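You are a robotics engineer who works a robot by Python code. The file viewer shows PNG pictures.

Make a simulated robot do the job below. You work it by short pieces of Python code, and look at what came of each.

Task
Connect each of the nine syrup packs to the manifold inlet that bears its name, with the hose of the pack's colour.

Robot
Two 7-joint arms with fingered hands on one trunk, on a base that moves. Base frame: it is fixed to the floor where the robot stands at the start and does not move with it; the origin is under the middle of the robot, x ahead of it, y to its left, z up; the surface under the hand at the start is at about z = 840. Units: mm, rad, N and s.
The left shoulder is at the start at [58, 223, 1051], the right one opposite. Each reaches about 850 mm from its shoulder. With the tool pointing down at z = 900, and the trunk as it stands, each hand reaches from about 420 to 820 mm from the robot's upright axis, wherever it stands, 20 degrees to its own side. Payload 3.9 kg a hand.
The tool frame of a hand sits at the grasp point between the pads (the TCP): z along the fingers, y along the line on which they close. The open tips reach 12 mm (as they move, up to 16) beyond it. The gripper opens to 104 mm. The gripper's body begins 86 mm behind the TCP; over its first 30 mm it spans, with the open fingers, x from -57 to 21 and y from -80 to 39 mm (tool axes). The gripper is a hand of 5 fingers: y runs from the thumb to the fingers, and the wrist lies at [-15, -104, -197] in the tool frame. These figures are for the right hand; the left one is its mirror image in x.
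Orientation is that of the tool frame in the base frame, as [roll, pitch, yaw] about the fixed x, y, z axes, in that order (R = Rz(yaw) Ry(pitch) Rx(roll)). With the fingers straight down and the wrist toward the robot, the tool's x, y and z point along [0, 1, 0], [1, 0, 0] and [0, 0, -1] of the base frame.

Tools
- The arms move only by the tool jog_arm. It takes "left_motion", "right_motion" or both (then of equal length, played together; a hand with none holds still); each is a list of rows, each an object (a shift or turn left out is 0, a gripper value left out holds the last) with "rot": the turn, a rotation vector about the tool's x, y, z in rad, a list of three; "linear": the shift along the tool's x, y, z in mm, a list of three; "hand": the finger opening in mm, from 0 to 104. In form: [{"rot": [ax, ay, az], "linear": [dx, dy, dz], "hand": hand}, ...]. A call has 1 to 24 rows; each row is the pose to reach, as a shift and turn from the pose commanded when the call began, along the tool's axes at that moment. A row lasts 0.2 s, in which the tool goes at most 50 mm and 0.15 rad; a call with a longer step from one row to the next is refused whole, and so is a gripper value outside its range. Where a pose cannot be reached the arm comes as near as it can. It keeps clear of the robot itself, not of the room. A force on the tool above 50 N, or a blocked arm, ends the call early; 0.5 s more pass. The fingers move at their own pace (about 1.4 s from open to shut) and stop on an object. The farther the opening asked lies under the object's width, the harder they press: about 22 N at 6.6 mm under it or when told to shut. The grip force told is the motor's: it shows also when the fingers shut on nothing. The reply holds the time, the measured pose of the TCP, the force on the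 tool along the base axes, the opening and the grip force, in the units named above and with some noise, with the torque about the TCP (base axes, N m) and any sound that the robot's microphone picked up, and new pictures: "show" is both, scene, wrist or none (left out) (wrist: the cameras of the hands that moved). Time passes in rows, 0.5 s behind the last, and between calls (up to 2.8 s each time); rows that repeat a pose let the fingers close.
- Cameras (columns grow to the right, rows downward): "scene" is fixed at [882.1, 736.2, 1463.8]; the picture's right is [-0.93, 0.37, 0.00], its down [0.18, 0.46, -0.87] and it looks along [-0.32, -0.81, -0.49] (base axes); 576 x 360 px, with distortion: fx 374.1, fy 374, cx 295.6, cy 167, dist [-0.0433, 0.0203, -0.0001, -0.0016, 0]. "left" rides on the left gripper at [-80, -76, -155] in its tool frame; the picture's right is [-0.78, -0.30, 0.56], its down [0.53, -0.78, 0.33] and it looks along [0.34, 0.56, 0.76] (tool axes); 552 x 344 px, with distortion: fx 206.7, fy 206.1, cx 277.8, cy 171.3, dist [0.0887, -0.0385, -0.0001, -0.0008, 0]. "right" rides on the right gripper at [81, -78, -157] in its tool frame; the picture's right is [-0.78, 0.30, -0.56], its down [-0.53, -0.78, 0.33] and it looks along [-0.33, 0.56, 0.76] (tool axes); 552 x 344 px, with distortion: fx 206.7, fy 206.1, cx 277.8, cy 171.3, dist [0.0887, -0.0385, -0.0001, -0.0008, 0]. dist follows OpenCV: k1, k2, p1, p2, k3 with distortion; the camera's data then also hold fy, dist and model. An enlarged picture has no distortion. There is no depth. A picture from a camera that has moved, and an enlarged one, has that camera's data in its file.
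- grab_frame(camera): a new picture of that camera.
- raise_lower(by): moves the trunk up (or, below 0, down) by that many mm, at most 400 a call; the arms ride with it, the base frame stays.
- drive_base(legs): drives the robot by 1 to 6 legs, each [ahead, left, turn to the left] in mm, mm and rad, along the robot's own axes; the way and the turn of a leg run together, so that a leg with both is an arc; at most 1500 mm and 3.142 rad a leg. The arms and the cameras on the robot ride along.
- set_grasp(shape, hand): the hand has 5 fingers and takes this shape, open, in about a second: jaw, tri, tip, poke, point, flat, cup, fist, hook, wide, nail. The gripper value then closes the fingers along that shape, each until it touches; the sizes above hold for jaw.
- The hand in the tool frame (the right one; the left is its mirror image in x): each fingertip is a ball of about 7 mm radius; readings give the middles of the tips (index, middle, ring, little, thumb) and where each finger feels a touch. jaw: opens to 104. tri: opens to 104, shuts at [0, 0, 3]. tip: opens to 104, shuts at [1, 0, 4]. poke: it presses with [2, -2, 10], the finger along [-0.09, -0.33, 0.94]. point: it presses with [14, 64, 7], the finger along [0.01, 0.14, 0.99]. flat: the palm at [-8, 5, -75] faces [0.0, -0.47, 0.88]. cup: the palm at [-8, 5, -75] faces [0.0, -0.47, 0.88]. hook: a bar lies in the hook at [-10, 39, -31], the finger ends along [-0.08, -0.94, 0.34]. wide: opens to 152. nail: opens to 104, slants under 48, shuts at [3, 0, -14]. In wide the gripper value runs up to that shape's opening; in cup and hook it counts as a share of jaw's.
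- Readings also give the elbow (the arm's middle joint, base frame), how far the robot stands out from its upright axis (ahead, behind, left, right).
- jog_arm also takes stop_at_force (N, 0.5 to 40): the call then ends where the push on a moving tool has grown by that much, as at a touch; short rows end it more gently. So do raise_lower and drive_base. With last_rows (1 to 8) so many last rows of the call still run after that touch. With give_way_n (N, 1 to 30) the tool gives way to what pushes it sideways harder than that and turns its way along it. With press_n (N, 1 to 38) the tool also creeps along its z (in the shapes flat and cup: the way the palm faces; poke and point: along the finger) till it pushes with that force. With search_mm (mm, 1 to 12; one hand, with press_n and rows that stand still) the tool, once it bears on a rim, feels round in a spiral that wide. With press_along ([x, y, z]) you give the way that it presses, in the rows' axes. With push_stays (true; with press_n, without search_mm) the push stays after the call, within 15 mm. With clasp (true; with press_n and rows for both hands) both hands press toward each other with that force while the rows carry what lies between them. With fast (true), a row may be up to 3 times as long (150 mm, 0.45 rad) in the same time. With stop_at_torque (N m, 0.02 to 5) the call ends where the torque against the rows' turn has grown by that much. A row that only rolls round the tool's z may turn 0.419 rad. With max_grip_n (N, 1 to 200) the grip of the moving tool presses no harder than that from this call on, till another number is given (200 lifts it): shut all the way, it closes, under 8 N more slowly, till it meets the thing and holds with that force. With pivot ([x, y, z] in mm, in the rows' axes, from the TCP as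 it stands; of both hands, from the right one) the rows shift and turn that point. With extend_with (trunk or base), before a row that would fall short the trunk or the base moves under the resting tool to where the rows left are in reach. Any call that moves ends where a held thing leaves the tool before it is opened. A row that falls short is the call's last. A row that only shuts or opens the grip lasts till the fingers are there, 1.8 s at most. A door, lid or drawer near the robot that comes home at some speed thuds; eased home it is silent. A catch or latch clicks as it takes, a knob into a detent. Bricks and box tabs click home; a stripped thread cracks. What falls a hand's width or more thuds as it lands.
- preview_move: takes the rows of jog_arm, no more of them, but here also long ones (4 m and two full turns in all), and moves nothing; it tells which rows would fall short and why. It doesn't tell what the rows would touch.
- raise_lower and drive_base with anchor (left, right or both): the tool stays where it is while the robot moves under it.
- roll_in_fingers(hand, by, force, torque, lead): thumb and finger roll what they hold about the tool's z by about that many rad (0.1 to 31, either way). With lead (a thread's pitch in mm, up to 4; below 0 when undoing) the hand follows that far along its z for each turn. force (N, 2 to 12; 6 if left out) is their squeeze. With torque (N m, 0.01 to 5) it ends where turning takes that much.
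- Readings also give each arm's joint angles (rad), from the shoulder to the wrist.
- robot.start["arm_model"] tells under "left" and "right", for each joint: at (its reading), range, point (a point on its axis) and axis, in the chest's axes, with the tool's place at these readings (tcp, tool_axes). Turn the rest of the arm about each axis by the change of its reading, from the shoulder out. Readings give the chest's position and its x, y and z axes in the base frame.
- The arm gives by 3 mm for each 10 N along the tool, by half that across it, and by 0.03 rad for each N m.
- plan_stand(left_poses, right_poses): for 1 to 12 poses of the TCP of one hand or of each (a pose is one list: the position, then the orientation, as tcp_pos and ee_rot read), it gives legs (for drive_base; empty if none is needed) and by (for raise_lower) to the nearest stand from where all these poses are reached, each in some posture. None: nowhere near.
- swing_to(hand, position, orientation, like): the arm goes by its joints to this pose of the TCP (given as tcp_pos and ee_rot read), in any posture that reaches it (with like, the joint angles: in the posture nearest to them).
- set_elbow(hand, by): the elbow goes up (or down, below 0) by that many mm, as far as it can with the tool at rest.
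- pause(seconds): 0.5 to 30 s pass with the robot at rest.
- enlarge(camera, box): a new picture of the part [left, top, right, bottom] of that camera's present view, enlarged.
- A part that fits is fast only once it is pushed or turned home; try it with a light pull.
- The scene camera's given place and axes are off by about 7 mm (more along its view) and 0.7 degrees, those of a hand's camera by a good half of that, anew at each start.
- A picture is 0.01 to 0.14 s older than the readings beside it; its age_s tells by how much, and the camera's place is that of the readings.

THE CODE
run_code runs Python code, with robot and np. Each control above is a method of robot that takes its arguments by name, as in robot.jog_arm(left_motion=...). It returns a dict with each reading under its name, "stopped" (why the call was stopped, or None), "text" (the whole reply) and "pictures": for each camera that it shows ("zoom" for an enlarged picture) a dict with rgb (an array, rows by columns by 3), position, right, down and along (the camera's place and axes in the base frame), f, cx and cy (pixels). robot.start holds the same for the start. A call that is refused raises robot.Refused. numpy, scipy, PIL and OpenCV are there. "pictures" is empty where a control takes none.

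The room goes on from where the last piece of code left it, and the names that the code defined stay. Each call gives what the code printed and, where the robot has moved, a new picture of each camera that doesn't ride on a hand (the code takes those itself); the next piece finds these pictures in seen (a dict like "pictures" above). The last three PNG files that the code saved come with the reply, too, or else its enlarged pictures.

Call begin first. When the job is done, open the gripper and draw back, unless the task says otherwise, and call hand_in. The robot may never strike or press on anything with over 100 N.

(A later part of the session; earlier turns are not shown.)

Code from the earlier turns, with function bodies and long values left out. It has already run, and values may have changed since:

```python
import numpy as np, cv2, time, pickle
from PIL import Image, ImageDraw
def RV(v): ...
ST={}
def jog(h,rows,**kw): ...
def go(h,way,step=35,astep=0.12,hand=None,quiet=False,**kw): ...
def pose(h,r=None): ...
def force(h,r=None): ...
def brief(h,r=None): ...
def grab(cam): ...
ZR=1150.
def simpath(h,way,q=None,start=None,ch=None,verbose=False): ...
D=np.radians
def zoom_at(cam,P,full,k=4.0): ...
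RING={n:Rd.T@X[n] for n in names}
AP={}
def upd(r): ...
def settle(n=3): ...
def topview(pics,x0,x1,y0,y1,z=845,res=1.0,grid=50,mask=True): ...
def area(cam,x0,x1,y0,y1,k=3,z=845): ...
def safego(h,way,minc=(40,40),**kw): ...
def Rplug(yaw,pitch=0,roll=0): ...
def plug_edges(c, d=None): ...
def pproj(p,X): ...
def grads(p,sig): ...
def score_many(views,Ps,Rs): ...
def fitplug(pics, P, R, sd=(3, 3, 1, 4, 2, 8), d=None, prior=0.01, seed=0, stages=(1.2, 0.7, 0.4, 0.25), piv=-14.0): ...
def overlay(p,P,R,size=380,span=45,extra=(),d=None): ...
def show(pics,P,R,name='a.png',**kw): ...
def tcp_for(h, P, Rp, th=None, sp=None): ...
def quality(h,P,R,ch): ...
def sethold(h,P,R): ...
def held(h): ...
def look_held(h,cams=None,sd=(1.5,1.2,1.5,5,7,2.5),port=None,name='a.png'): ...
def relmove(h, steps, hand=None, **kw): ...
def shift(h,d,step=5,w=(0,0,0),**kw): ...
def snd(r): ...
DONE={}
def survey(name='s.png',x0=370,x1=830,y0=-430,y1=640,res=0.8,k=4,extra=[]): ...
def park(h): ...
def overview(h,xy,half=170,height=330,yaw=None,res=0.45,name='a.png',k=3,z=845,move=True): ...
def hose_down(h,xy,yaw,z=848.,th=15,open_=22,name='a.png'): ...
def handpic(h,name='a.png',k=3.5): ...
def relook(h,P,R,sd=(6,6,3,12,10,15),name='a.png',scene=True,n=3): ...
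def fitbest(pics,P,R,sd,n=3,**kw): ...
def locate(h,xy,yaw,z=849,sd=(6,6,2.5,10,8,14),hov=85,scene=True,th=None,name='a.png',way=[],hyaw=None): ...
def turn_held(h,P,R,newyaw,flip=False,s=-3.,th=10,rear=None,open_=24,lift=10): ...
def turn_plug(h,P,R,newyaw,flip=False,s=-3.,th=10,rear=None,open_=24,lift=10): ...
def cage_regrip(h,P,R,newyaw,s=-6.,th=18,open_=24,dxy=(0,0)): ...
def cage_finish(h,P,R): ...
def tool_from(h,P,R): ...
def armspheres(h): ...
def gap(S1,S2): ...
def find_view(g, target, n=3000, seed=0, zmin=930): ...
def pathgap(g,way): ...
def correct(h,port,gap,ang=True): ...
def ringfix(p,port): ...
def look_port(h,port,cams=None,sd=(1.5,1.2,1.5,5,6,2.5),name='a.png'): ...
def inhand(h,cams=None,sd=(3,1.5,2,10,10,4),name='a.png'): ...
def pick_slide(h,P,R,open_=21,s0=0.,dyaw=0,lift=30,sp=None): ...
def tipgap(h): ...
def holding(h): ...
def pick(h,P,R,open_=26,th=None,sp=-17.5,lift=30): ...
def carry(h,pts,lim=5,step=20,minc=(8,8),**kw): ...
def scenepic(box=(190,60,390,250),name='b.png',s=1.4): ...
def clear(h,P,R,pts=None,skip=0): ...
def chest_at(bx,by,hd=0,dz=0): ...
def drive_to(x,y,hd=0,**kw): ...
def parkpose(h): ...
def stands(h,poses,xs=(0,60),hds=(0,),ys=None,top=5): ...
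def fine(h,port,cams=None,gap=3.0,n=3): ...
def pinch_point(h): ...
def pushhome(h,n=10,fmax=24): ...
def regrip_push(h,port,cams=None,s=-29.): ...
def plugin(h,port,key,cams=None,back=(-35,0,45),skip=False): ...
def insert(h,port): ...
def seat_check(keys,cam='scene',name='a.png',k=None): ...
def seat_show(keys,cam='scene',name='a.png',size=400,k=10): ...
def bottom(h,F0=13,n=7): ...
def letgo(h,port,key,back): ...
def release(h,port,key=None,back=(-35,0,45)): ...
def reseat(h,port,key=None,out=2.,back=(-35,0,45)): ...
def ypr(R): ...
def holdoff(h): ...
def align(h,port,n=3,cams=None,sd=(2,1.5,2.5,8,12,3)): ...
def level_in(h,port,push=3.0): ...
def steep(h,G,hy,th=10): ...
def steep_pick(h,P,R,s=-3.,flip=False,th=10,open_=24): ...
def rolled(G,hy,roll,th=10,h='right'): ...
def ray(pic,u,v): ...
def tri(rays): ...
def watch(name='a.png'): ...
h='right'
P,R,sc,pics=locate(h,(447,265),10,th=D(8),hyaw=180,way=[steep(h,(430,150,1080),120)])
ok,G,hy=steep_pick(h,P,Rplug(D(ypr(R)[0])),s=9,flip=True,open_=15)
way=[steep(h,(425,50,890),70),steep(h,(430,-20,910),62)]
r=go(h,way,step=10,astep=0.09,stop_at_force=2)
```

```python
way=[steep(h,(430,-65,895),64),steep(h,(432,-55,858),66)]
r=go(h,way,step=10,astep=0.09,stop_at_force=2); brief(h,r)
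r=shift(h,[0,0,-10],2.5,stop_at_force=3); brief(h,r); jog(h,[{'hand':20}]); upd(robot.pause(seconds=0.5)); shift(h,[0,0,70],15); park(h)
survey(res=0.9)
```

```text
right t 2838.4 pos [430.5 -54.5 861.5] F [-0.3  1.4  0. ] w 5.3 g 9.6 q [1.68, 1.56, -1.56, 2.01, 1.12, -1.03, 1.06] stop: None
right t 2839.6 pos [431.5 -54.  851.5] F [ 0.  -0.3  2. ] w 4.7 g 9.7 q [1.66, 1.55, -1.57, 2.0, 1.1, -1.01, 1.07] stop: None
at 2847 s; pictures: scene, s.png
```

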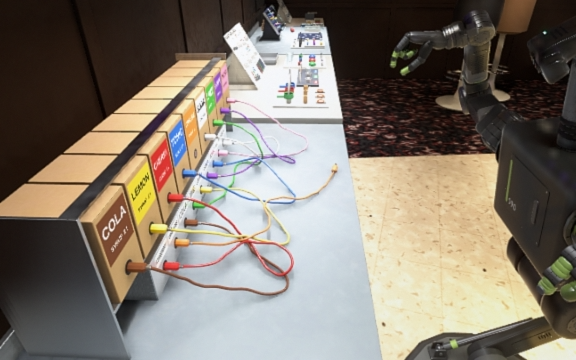

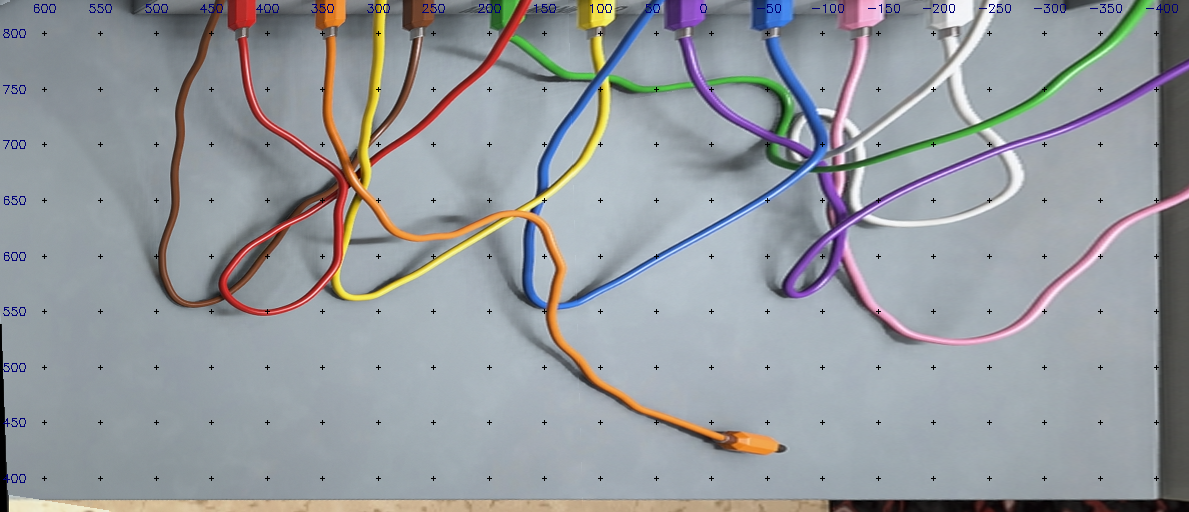

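```python
h='left'
for bx,by in [(-60,-140),(-90,-140),(-30,-160),(-60,-80)]:
    ch=chest_at(bx,by,0)
    print(bx,by,[round(quality(h,*tcp_for(h,np.array(p[:3],float),Rplug(D(p[3]))),ch)[0],2) for p in [(429,-44,848,-98),(436,6,985,-98),(500,20,990,-70),(600,90,1010,-35),(680,150,1000,-5)]])
drive_to(-70,-150,0)
P,R,sc,pics=locate(h,(431,-30),-98)
```

```text
-60 -140 [0.42, 0.5, 0.48, 0.51, 0.32]
-90 -140 [0.53, 0.62, 0.59, 0.55, 0.39]
-30 -160 [0.32, 0.41, 0.38, 0.49, 0.29]
-60 -80 [0.42, 0.47, 0.47, 0.44, 0.27]
 base [ -70.29 -143.24   -0.  ] 
plug [429.6 -40.2 847.5] [-101.9   -1.8   -1.1] [0.36, 0.43]
at 2855 s; pictures: scene, a.png
```

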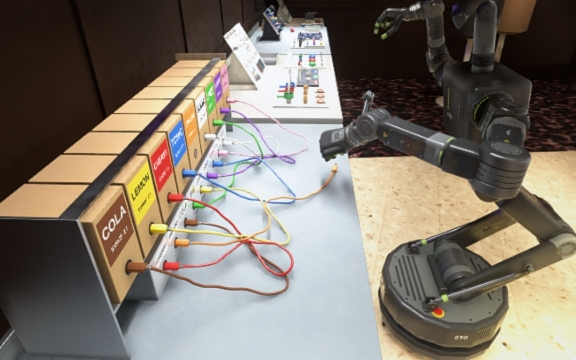

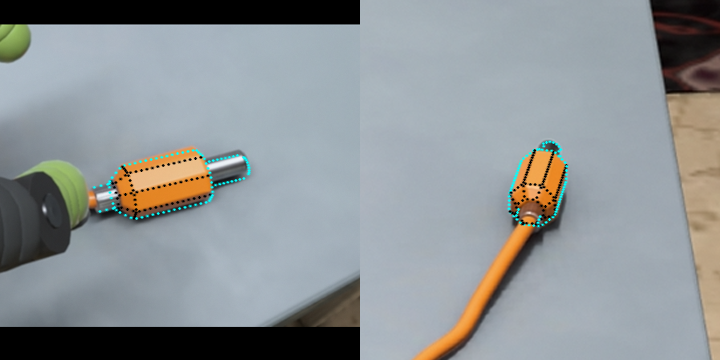

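```python
out=relook(h,P,R,sd=(3,3,1.5,6,4,8)); P,R=out[0],out[1]
ok=pick(h,P,R,th=D(38),sp=-19); print(ok)
if ok: inhand(h,name='b.png')
```

```text
plug [429.6 -40.1 847.6] [-101.7   -2.1   -1.6] [0.38, 0.44]
 down [-0.6  0.9  1.4] [-0.4  1.   1.9] stopped
 grip 25.2 11.0 9.8 [[-1.8, 7.7, 4.1], None, None, None, [0.4, -8.6, 3.7]]
 lifted [ 0.1 -0.3 -0.9] 24.7
True
 inhand: pinch at -19.6 off axis 4.1 tilt 35.9 skew -1.2 roll 1.0 w 13.2 [0.45, 0.04]
at 2865 s; pictures: scene, a.png, b.png
```

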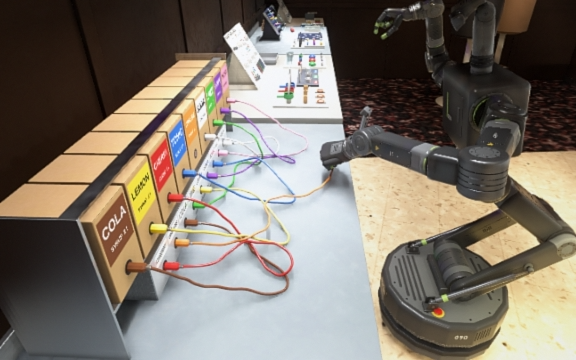

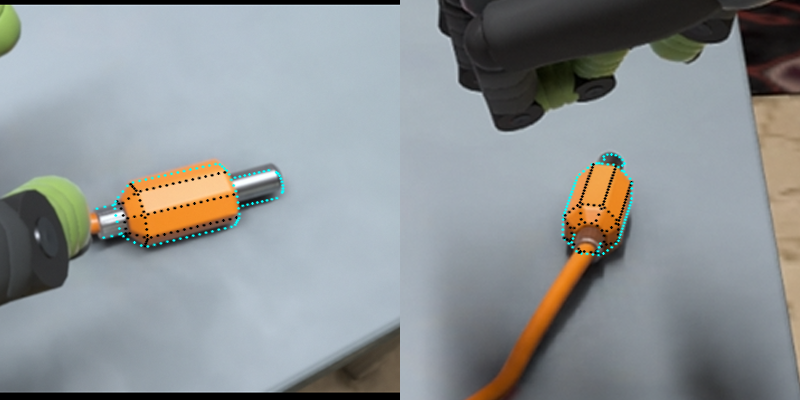

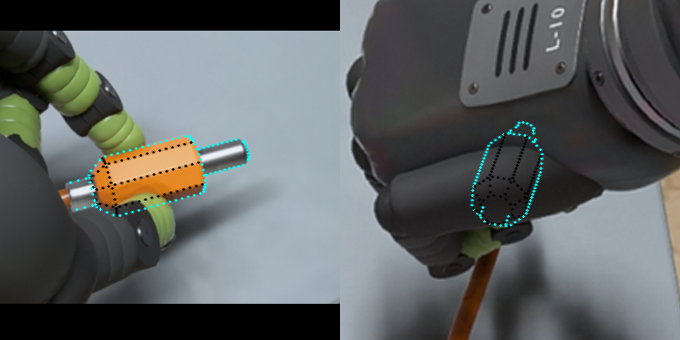

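```python
port=RING['p_orange']
ok=carry(h,[(460,-10,920,-80),(520,40,975,-50)],lim=4,step=15); inhand(h)
ok=ok and carry(h,[(600,100,1005,-25,3),(670,150,1000,-5,5)],lim=4,step=15); print(ok)
settle(1); inhand(h); print(ypr(held(h)[1]).round(1)); scenepic((170,80,380,290),'b.png',1.2)
```

```text
left t 2871.3 pos [504.1  54.5 982.8] F [0.1 0.2 1. ] w 12.1 g 10.0 q [2.04, 0.99, -1.67, 2.05, 0.99, -1.27, 2.1] stop: None
 inhand: pinch at -20.2 off axis 5.3 tilt 31.0 skew -2.5 roll 1.0 w 12.1 [0.48, 0.16]
left t 2880.6 pos [ 646.3  150.1 1004.1] F [ 0.4 -0.2  0. ] w 12.1 g 9.6 q [2.0, 0.55, -1.71, 1.24, 0.92, -1.6, 2.38] stop: None
True
 inhand: pinch at -19.7 off axis 1.7 tilt 35.0 skew -1.1 roll -1.0 w 12.1 [0.47, 0.4]
[-3.6  0.9 -1.1]
at 2882 s; pictures: scene, a.png, b.png
```

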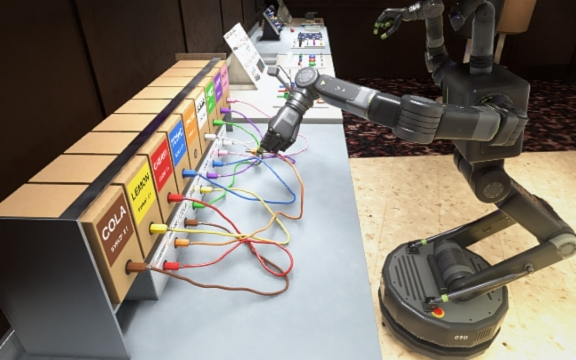

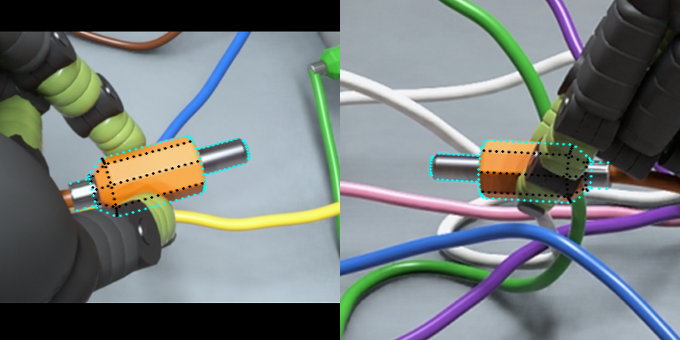

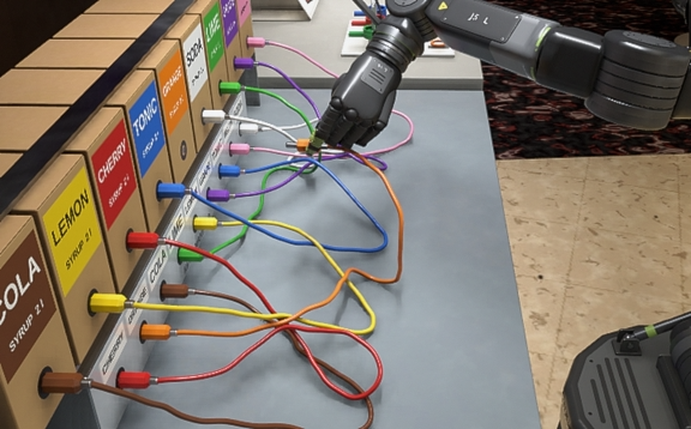

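```python
drive_to(0,-150,0,anchor='left')
ok=carry(h,[(705,port[1],port[2]+2,0,0)],lim=4,step=14)
drive_to(70,-155,0,anchor='left'); settle(1); brief(h); inhand(h); p_=ypr(held(h)[1])[1]; print(p_)
if abs(p_)<8:
    ok=carry(h,[(760,port[1],port[2],0),(789,port[1],port[2],0)],lim=4,step=14); print(ok)
    if ok: print(plugin(h,port,'p_orange'))
```

```text
base [  -1.97 -155.58   -0.  ] 
left t 2886.2 pos [682.9 156.8 999.5] F [-0.1  0.4 -0.5] w 12.1 g 10.1 q [2.0, 0.62, -1.7, 1.38, 0.92, -1.71, 2.46] stop: None
 base [  74.67 -156.8     0.  ] 
left t 2889.4 pos [ 683.1  156.9 1001. ] F [-1.  -0.4 -0.5] w 13.9 g 9.8 q [2.05, 0.77, -1.7, 1.72, 0.96, -1.84, 2.59] stop: None
 inhand: pinch at -19.4 off axis 1.7 tilt 21.4 skew -2.0 roll -2.0 w 13.9 [0.49, 0.32]
13.810177892772167
at 2891 s; pictures: scene, a.png
```

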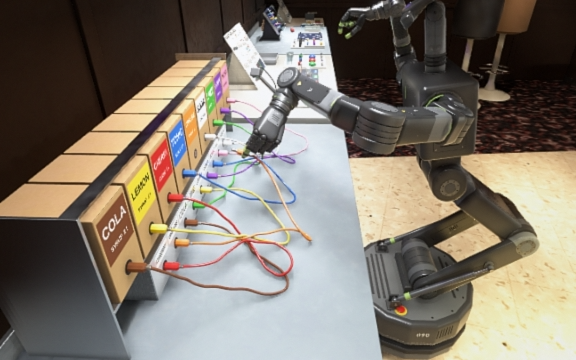

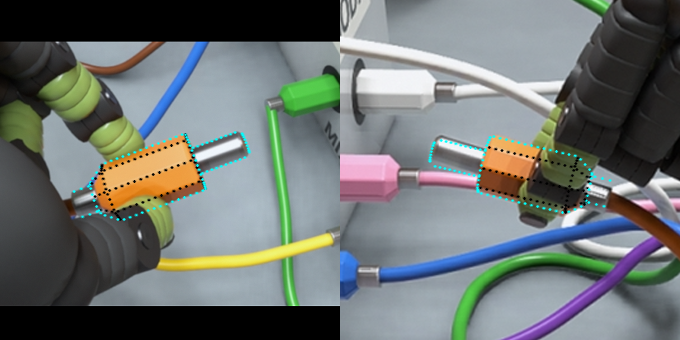

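```python
ok=carry(h,[(750,port[1],port[2]-3,0,p_),(783,port[1],port[2]-3,0,p_-3)],lim=4,step=12); print(ok)
settle(1); P,R,sc=look_port(h,port,sd=(2,1.5,2.5,8,12,3))
```

```text
left t 2894.6 pos [762.1 156.8 991.2] F [ 0.3  0.3 -0.6] w 14.0 g 9.7 q [2.01, 0.58, -1.72, 1.3, 0.96, -1.7, 2.43] stop: None
True
 tip-port [-20.8  -2.    3.3] ypr [-2.1 18.5 -1.1] [0.42, 0.34] [(0.9, 0.95), (0.1, 0.94)] tilt 32.5
at 2895 s; pictures: scene, a.png
```

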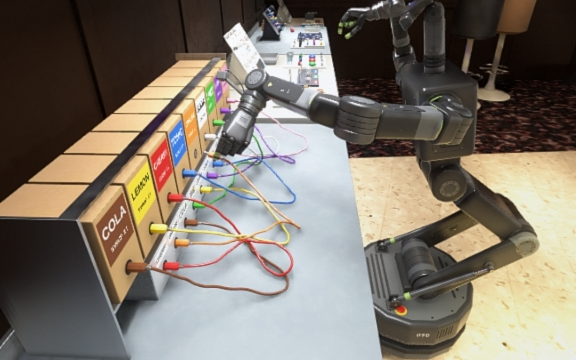

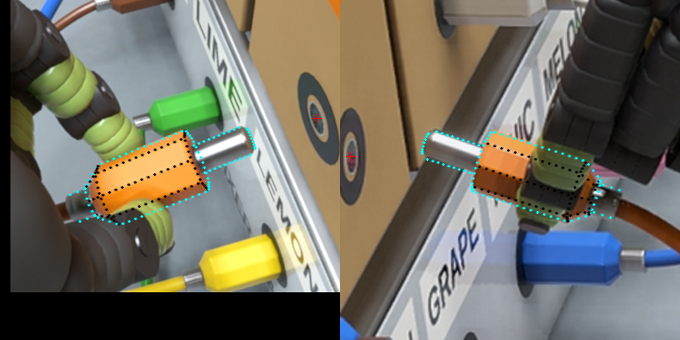

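```python
a=align(h,port); print(a)
f=fine(h,port,gap=2.5,n=4); print(f); print(ypr(held(h)[1]).round(1))
```

```text
tip-port [-21.1  -1.9   4.1] ypr [-2.1 19.7 -2.3] [0.41, 0.35] [(0.8, 0.95), (0.1, 0.94)] tilt 32.5
 tip-port [-6.8  1.   4.5] ypr [ 0.2 15.5 -2.1] [0.35, 0.32] [(None, 0.62), (0.0, 0.93)] tilt 21.9
False
 tip-port [-3.4 -0.6  0.5] ypr [ 0.8 17.3 -2. ] [0.37, 0.34] [(0.4, 0.66), (0.0, 0.91)] tilt 21.9
True
[ 0.8 17.3 -2. ]
at 2901 s; pictures: scene, a.png
```

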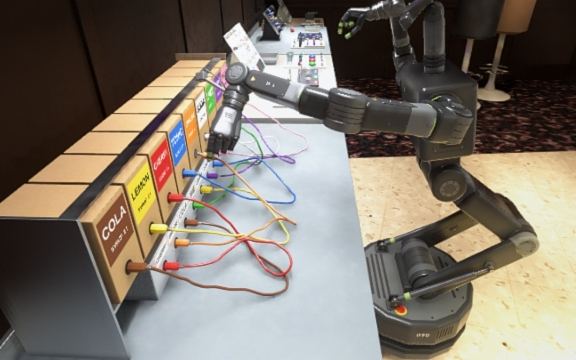

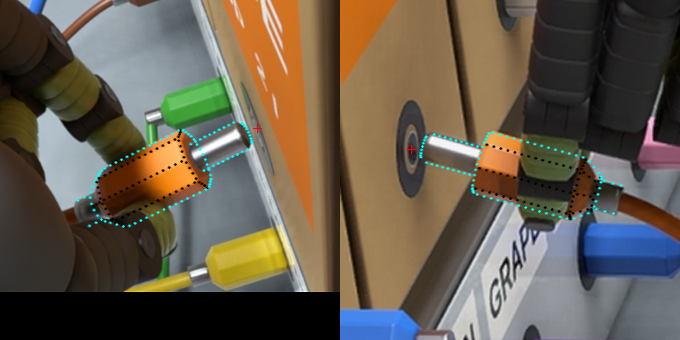

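```python
f=fine(h,port,gap=2.5,n=3); P,R=held(h); gap=port[0]-(P+16*R[:,0])[0]; print(f,gap)
x0=AP[h][0].copy(); r=shift(h,[gap+5,0,0],1.3,stop_at_force=3); settle(2); print('moved',(AP[h][0]-x0).round(1),force(h).round(1),snd(r))
P,R,sc=look_port(h,port)
```

```text
tip-port [-3.3 -0.2  0.3] ypr [ 1.1 17.9 -0.8] [0.34, 0.34] [(0.3, 0.67), (0.0, 0.91)] tilt 21.9
True 3.2615616235920015
moved [ 7.2 -1.   1.1] [-0.4  0.2  0. ] []
 tip-port [ 2.9  0.4 -0.2] ypr [ 3.2 16.4 -1.9] [0.28, 0.32] [(None, 0.39), (None, 0.55)] tilt 21.9
at 2905 s; pictures: scene, a.png
```

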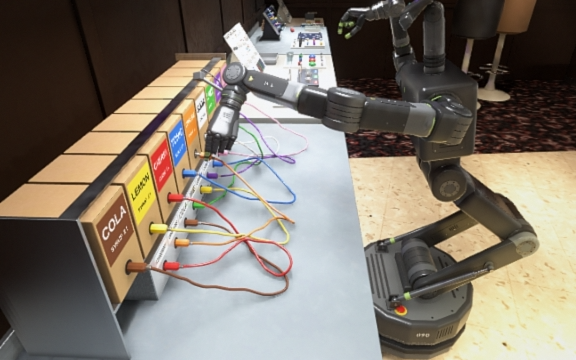

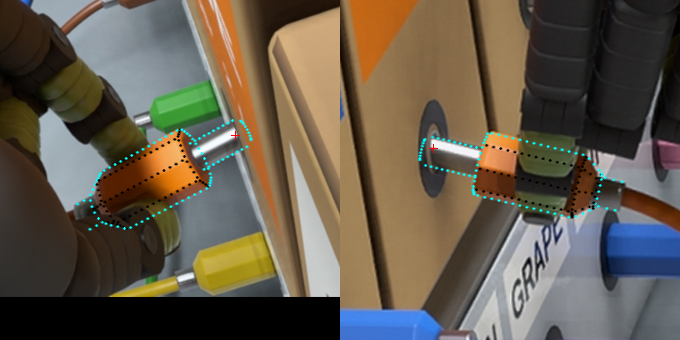

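```python
out=level_in(h,port); print(out); print(force(h).round(1),(pinch_point(h)-port).round(1))
settle(1); P,R,sc=look_port(h,port,sd=(1.5,1.2,1.5,8,8,2.5))
```

```text
levelled 14 [-3.8 -0.4 -2.7] None
None
[-3.8 -0.4 -2.7] [-30.    1.    0.1]
 tip-port [ 3.9  1.  -2.4] ypr [-0.  -3.8 -1.9] [0.3, 0.26] [(None, 0.39), (0.0, 0.8)] tilt 21.4
at 2908 s; pictures: scene, a.png
```

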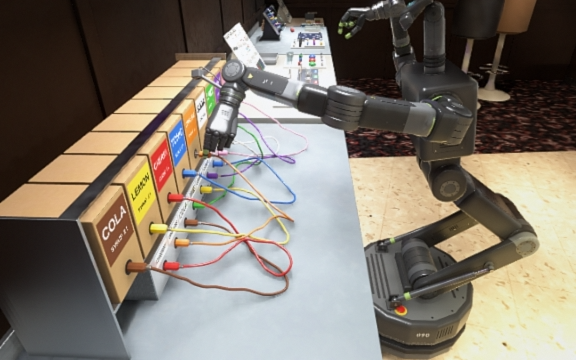

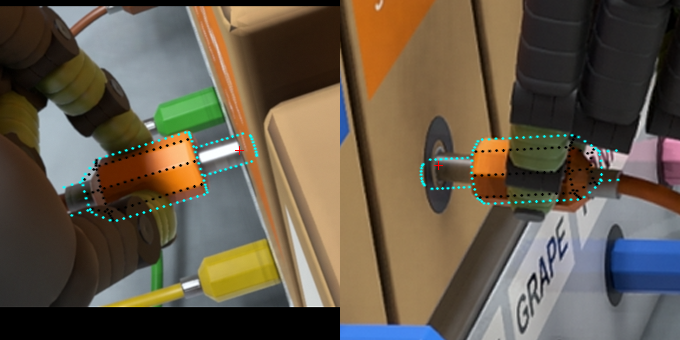

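```python
pics=[zoom_at(c,port-[14,0,0],grab(c),8 if c=='scene' else 4.0) for c in (h,'scene')]
best=None
for p0 in (0,4,8,12):
    R0=Rplug(0,D(p0)); P0=port+[4.5,0,0]-16*R0[:,0]
    Pf,Rf,s=fitplug(pics,P0,R0,sd=(1.5,0.6,0.6,6,2.5,1.5)); print(p0,(Pf+16*Rf[:,0]-port).round(1),ypr(Rf).round(1),s)
    if best is None or sum(s)>best[0]: best=(sum(s),Pf,Rf)
show(pics,best[1],best[2],'a.png',size=450,span=45)
```

```text
0 [ 4.1  1.  -1.7] [ 0.2 -2.5 -1.3] [0.31, 0.23]
4 [4.  0.5 0.2] [-1.3  4.8 -1.7] [0.26, 0.29]
8 [4.  0.6 0.3] [-0.6  5.7 -1.2] [0.23, 0.28]
12 [ 4.8 -0.3 -1.1] [-0.4  8.9  0.9] [0.15, 0.12]
at 2908 s; pictures: a.png
```

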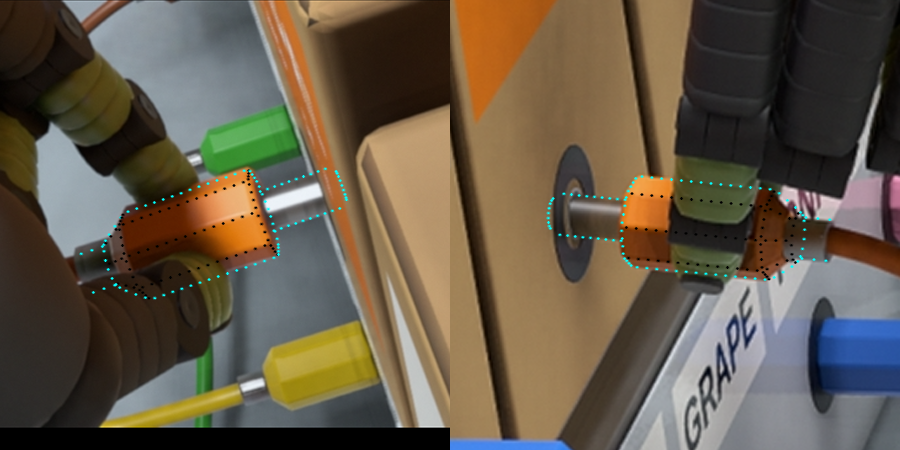

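```python
print(ZR, clear(h,*pose(h)))
r=shift(h,[0.5,0,2.0],1.0,stop_at_force=4); print(force(h).round(1))
r=shift(h,[4,0,0],1.0,stop_at_force=8); settle(1); print(force(h).round(1),(pinch_point(h)-port).round(1),snd(r))
pics=[zoom_at(c,port-[14,0,0],grab(c),8 if c=='scene' else 4.0) for c in (h,'scene')]
R0=Rplug(0,D(2)); P0=port+[7.5,0,0]-16*R0[:,0]
Pf,Rf,s=fitplug(pics,P0,R0,sd=(1.5,0.6,0.6,6,2.5,1.5)); print((Pf+16*Rf[:,0]-port).round(1),ypr(Rf).round(1),s)
show(pics,Pf,Rf,'a.png',size=450,span=45)
```

```text
1150.0 (143, -1)
[-4.4 -1.3 -3.4]
[-4.3 -1.5 -2.3] [-24.9  -0.1   2.2] []
[ 8.9  0.1 -0. ] [-1.2  1.2 -3. ] [0.28, 0.25]
at 2911 s; pictures: scene, a.png
```

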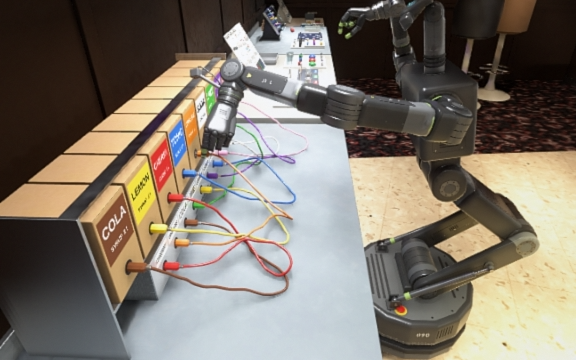

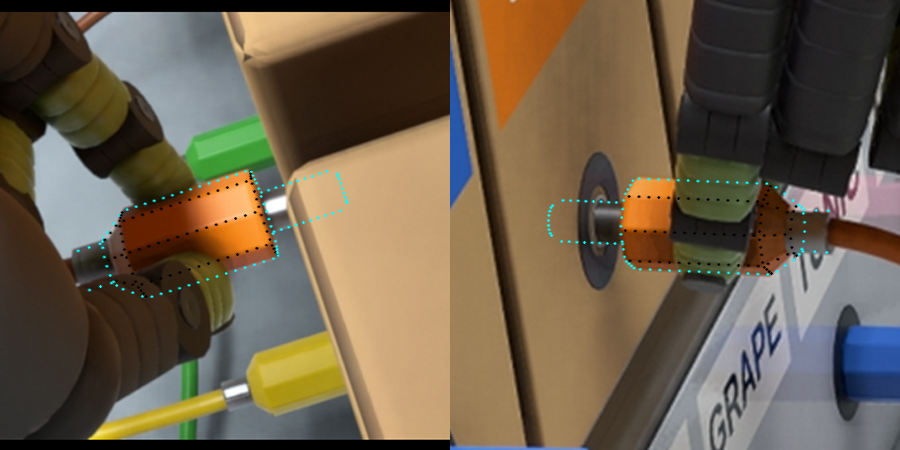

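```python
w=np.array([0,-0.15,0]); pp=pinch_point(h); tp=AP[h][0]
d=pp+RV(w)@(tp-pp)-tp+[0,0,-1.3]
r=shift(h,d,2,w,stop_at_force=5); settle(2); print(force(h).round(1),(pinch_point(h)-port).round(1),clear(h,*pose(h)),np.degrees(np.arcsin(AP[h][1][0,2])).round(1))
ok=pushhome(h,n=7,fmax=16); print(ok)
if not ok: ok=regrip_push(h,port); print(ok)
if ok: release(h,port,'p_orange')
```

```text
[-4.2 -1.  -3.5] [-25.6   0.   -0.1] (141, 7) 30.0
 push [(2.0, -6.2), (1.5, -10.4), (3.1, -11.1), (3.9, -11.9), (7.4, -8.8)] ['heard: snap']
True
 pull test [ 4.3 -2.  -0.2] [-1.3 -0.3  0.2]
 seated with [-11.8  -2.7  -0.8] [ 1.6 -0.8  0.5]
at 2934 s; pictures: scene, b.png
```

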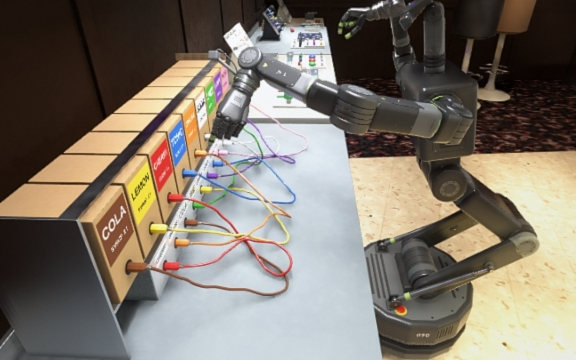

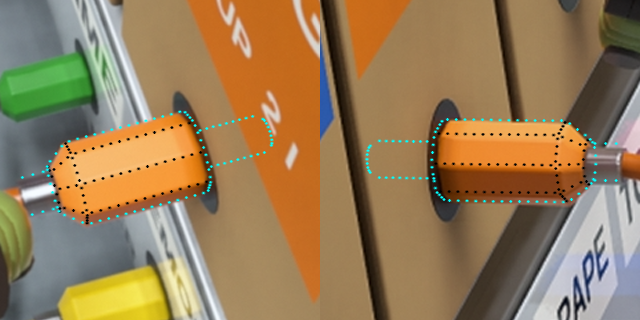

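```python
r=shift(h,[-70,0,20],15,w=(0,-0.1,0),stop_at_force=4); park(h)
drive_to(-60,100,0)
mk=['m_cherry','m_orange','m_cola','m_lime','m_lemon','m_grape','m_tonic','m_melon','m_soda']
pk=['p_cola','p_lemon','p_cherry','p_tonic','p_orange','p_soda','p_lime','p_grape','p_melon']
print(sorted(DONE), len(DONE))
seat_show(mk,name='a.png',size=360); seat_show(pk,name='b.png',size=360)
```

```text
base [-63.54 109.13  -0.01] 
['m_cherry', 'm_cola', 'm_grape', 'm_lemon', 'm_lime', 'm_melon', 'm_orange', 'm_soda', 'm_tonic', 'p_cherry', 'p_cola', 'p_grape', 'p_lemon', 'p_lime', 'p_melon', 'p_orange', 'p_soda', 'p_tonic'] 18
at 2943 s; pictures: scene, a.png, b.png
```

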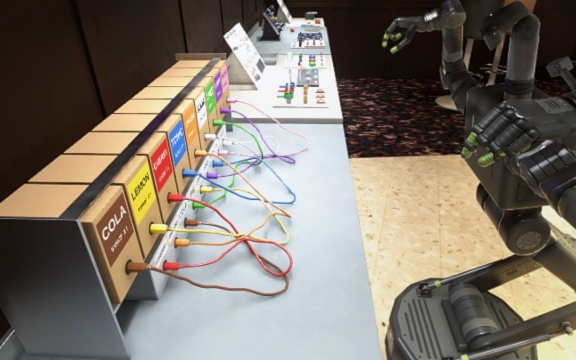

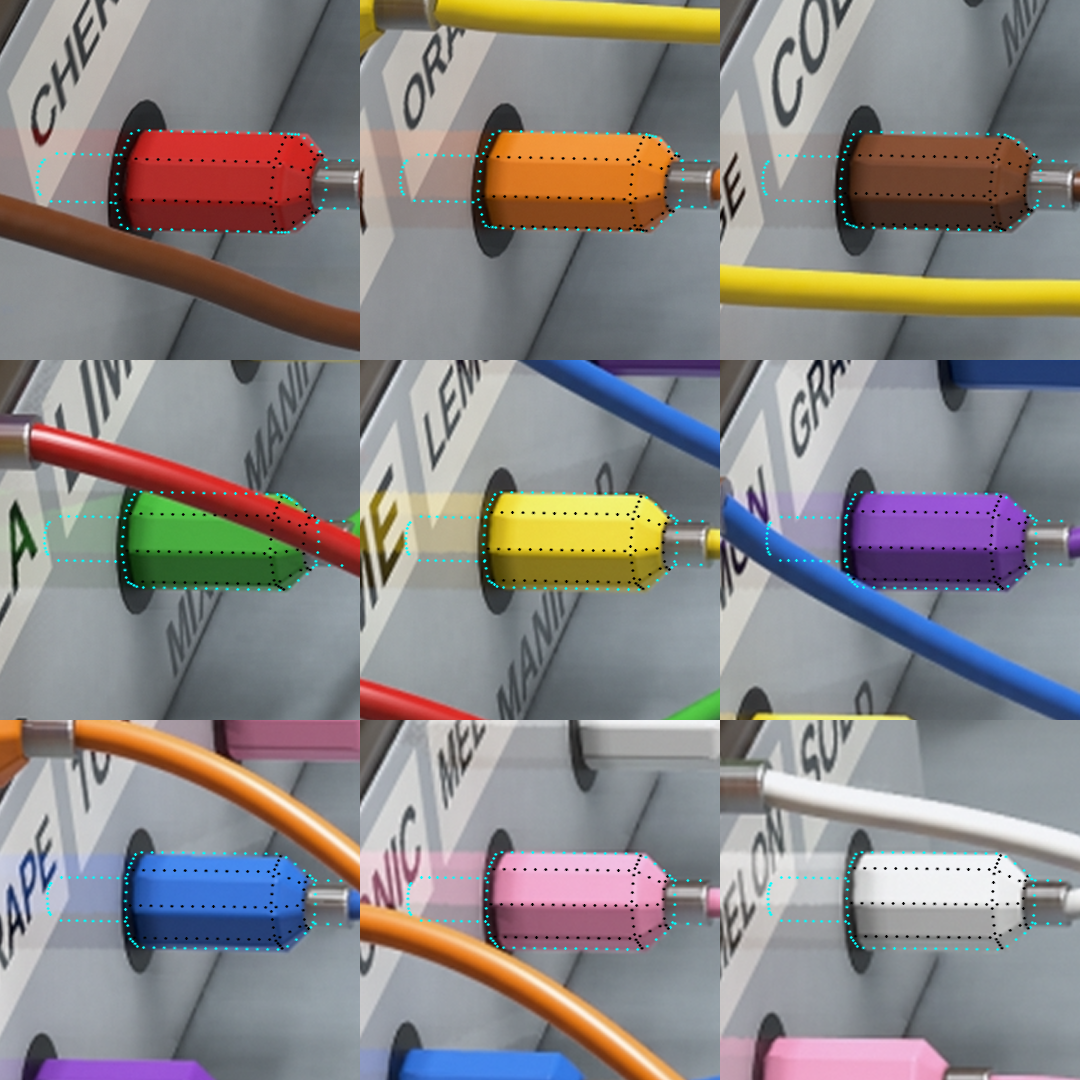

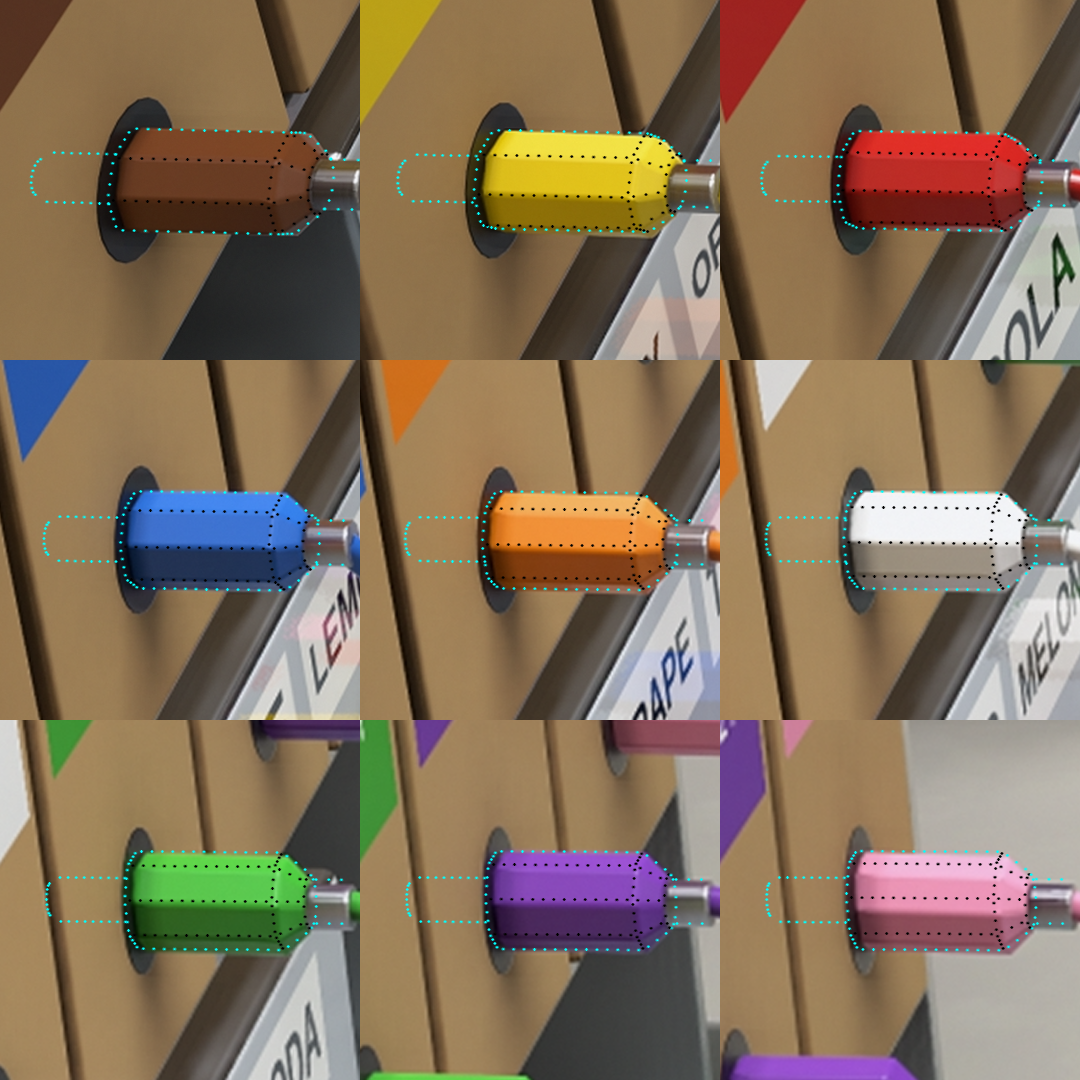

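```python
drive_to(-40,290,0)
safego('right',[steep('right',(400,120,1100),75,th=35)],minc=(30,30),step=45,astep=0.14); settle(3)
g=grab('right')
z1=zoom_at('right',np.array([819,370,960.]),g,2.4); z2=zoom_at('right',np.array([819,-50,975.]),g,2.4)
Image.fromarray(z1['rgb']).resize((1104,688)).save('a.png'); Image.fromarray(z2['rgb']).resize((1104,688)).save('b.png')
safego('right',[steep('right',(390,150,1090),105,th=35)],minc=(30,30),step=45,astep=0.14); watch('c.png')
```

```text
base [-38.5  286.71   0.01]
at 2952 s; pictures: scene, a.png, b.png, c.png
```

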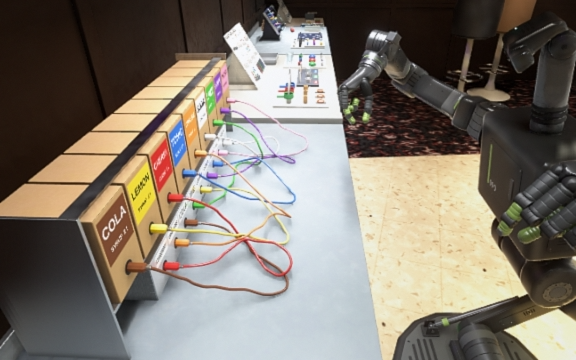

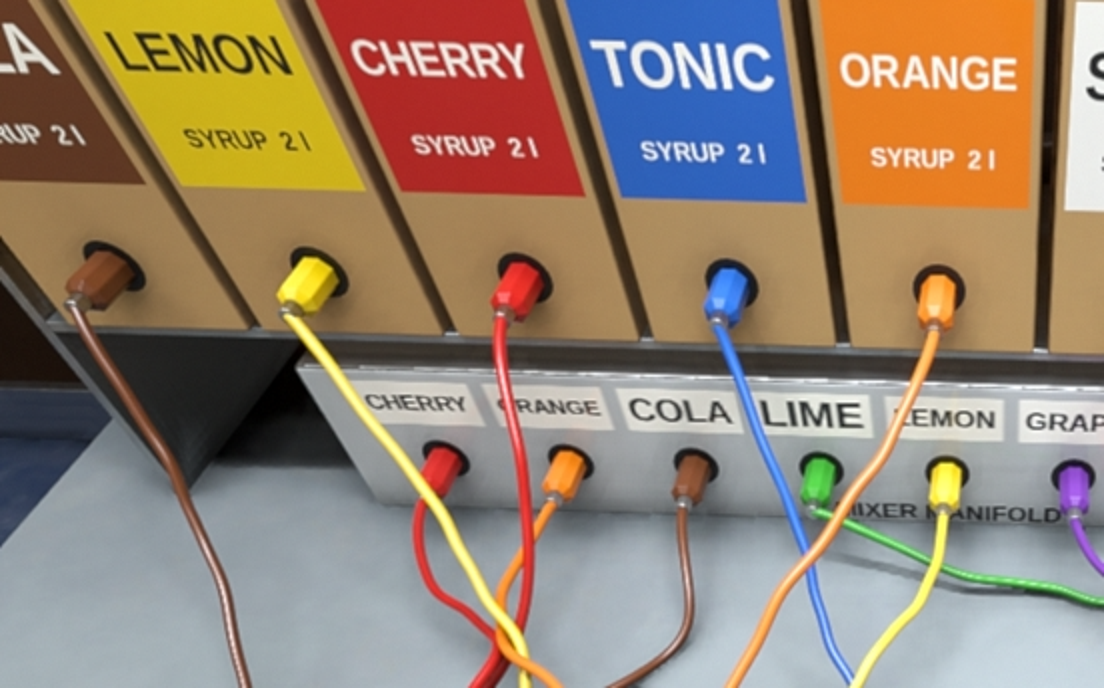

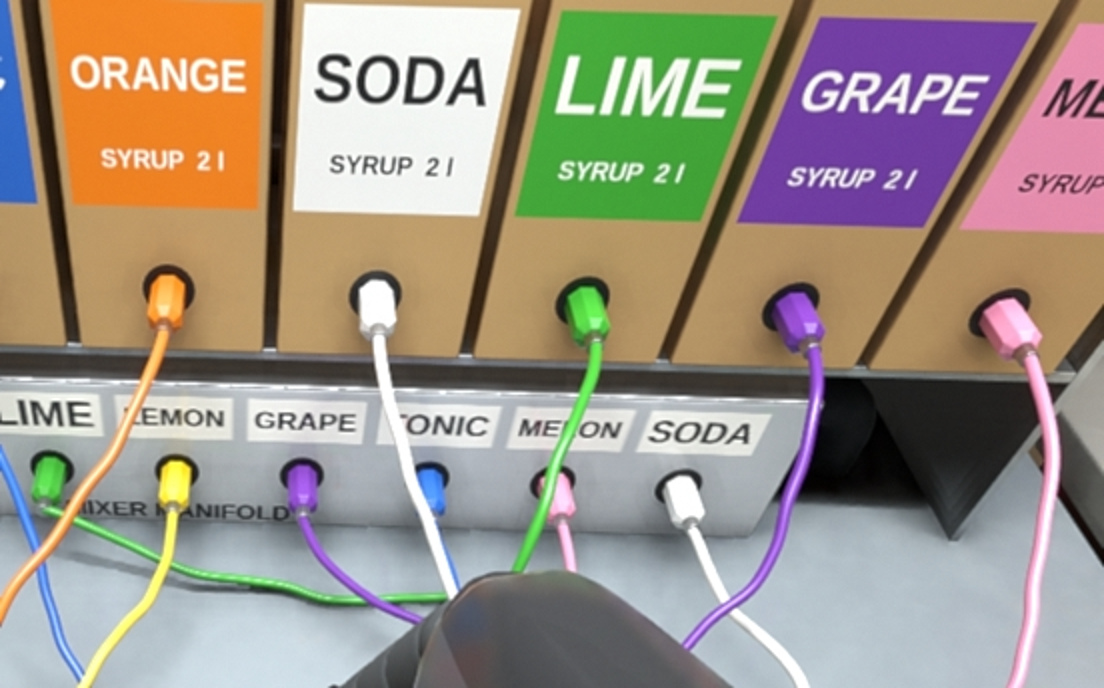

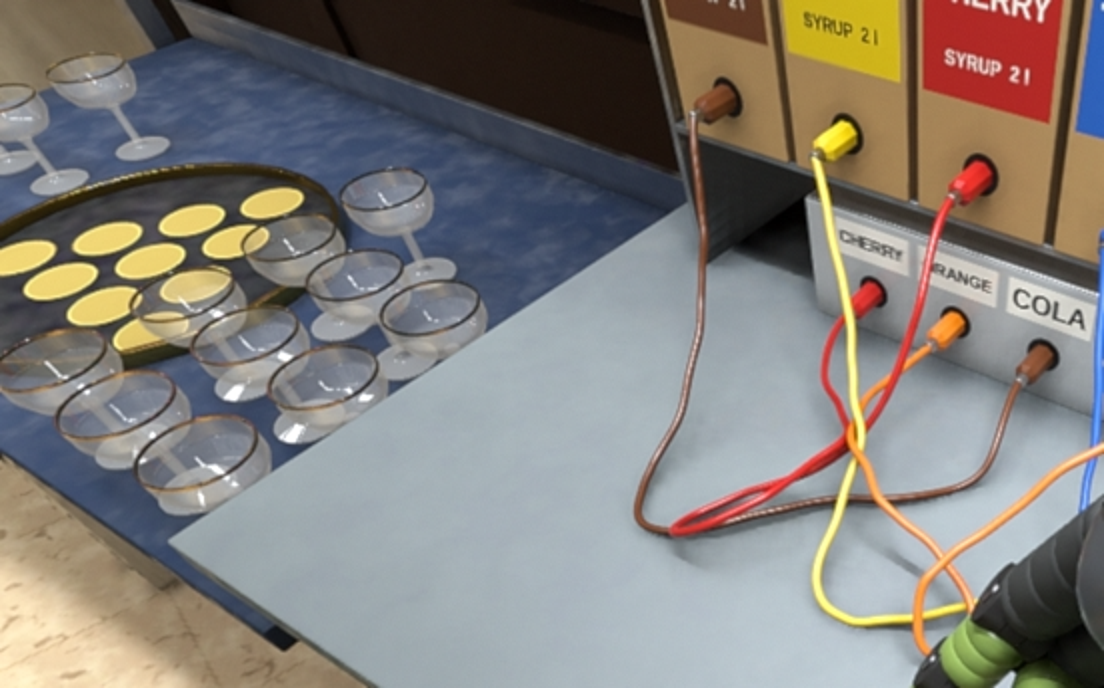

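```python
park('right')
for hh in ('left','right'): jog(hh,[{'hand':100}])
drive_to(-120,200,0)
r=upd(robot.pause(seconds=8)); print(r['stopped'],snd(r),ST['left_gripper_width'],ST['right_gripper_width'],pose('left')[0].round(),pose('right')[0].round())
scenepic((100,80,350,310),'b.png',1.4)
```

```text
base [-120.59  198.6     0.  ] 
None [] 94.8 94.3 [ 191.  600. 1180.] [ 190. -199. 1183.]
at 2966 s; pictures: scene, b.png
```

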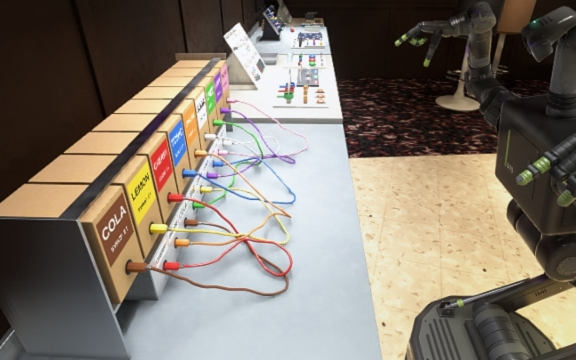

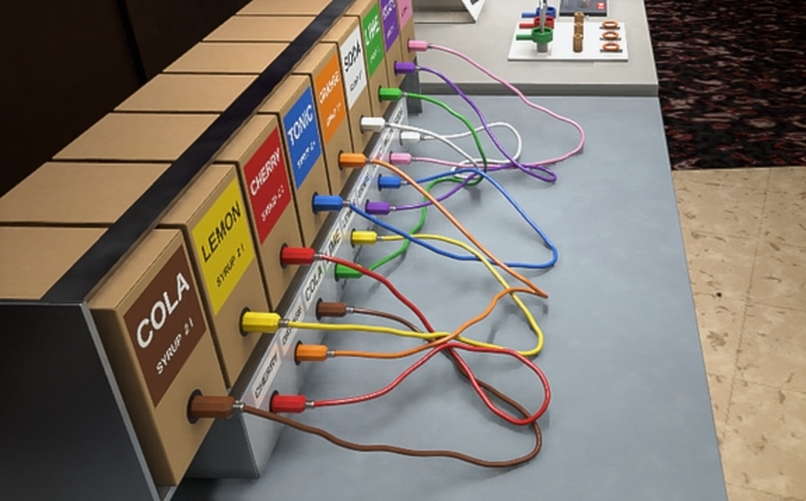

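Request:
hand_in()

```text
Handed in.
```

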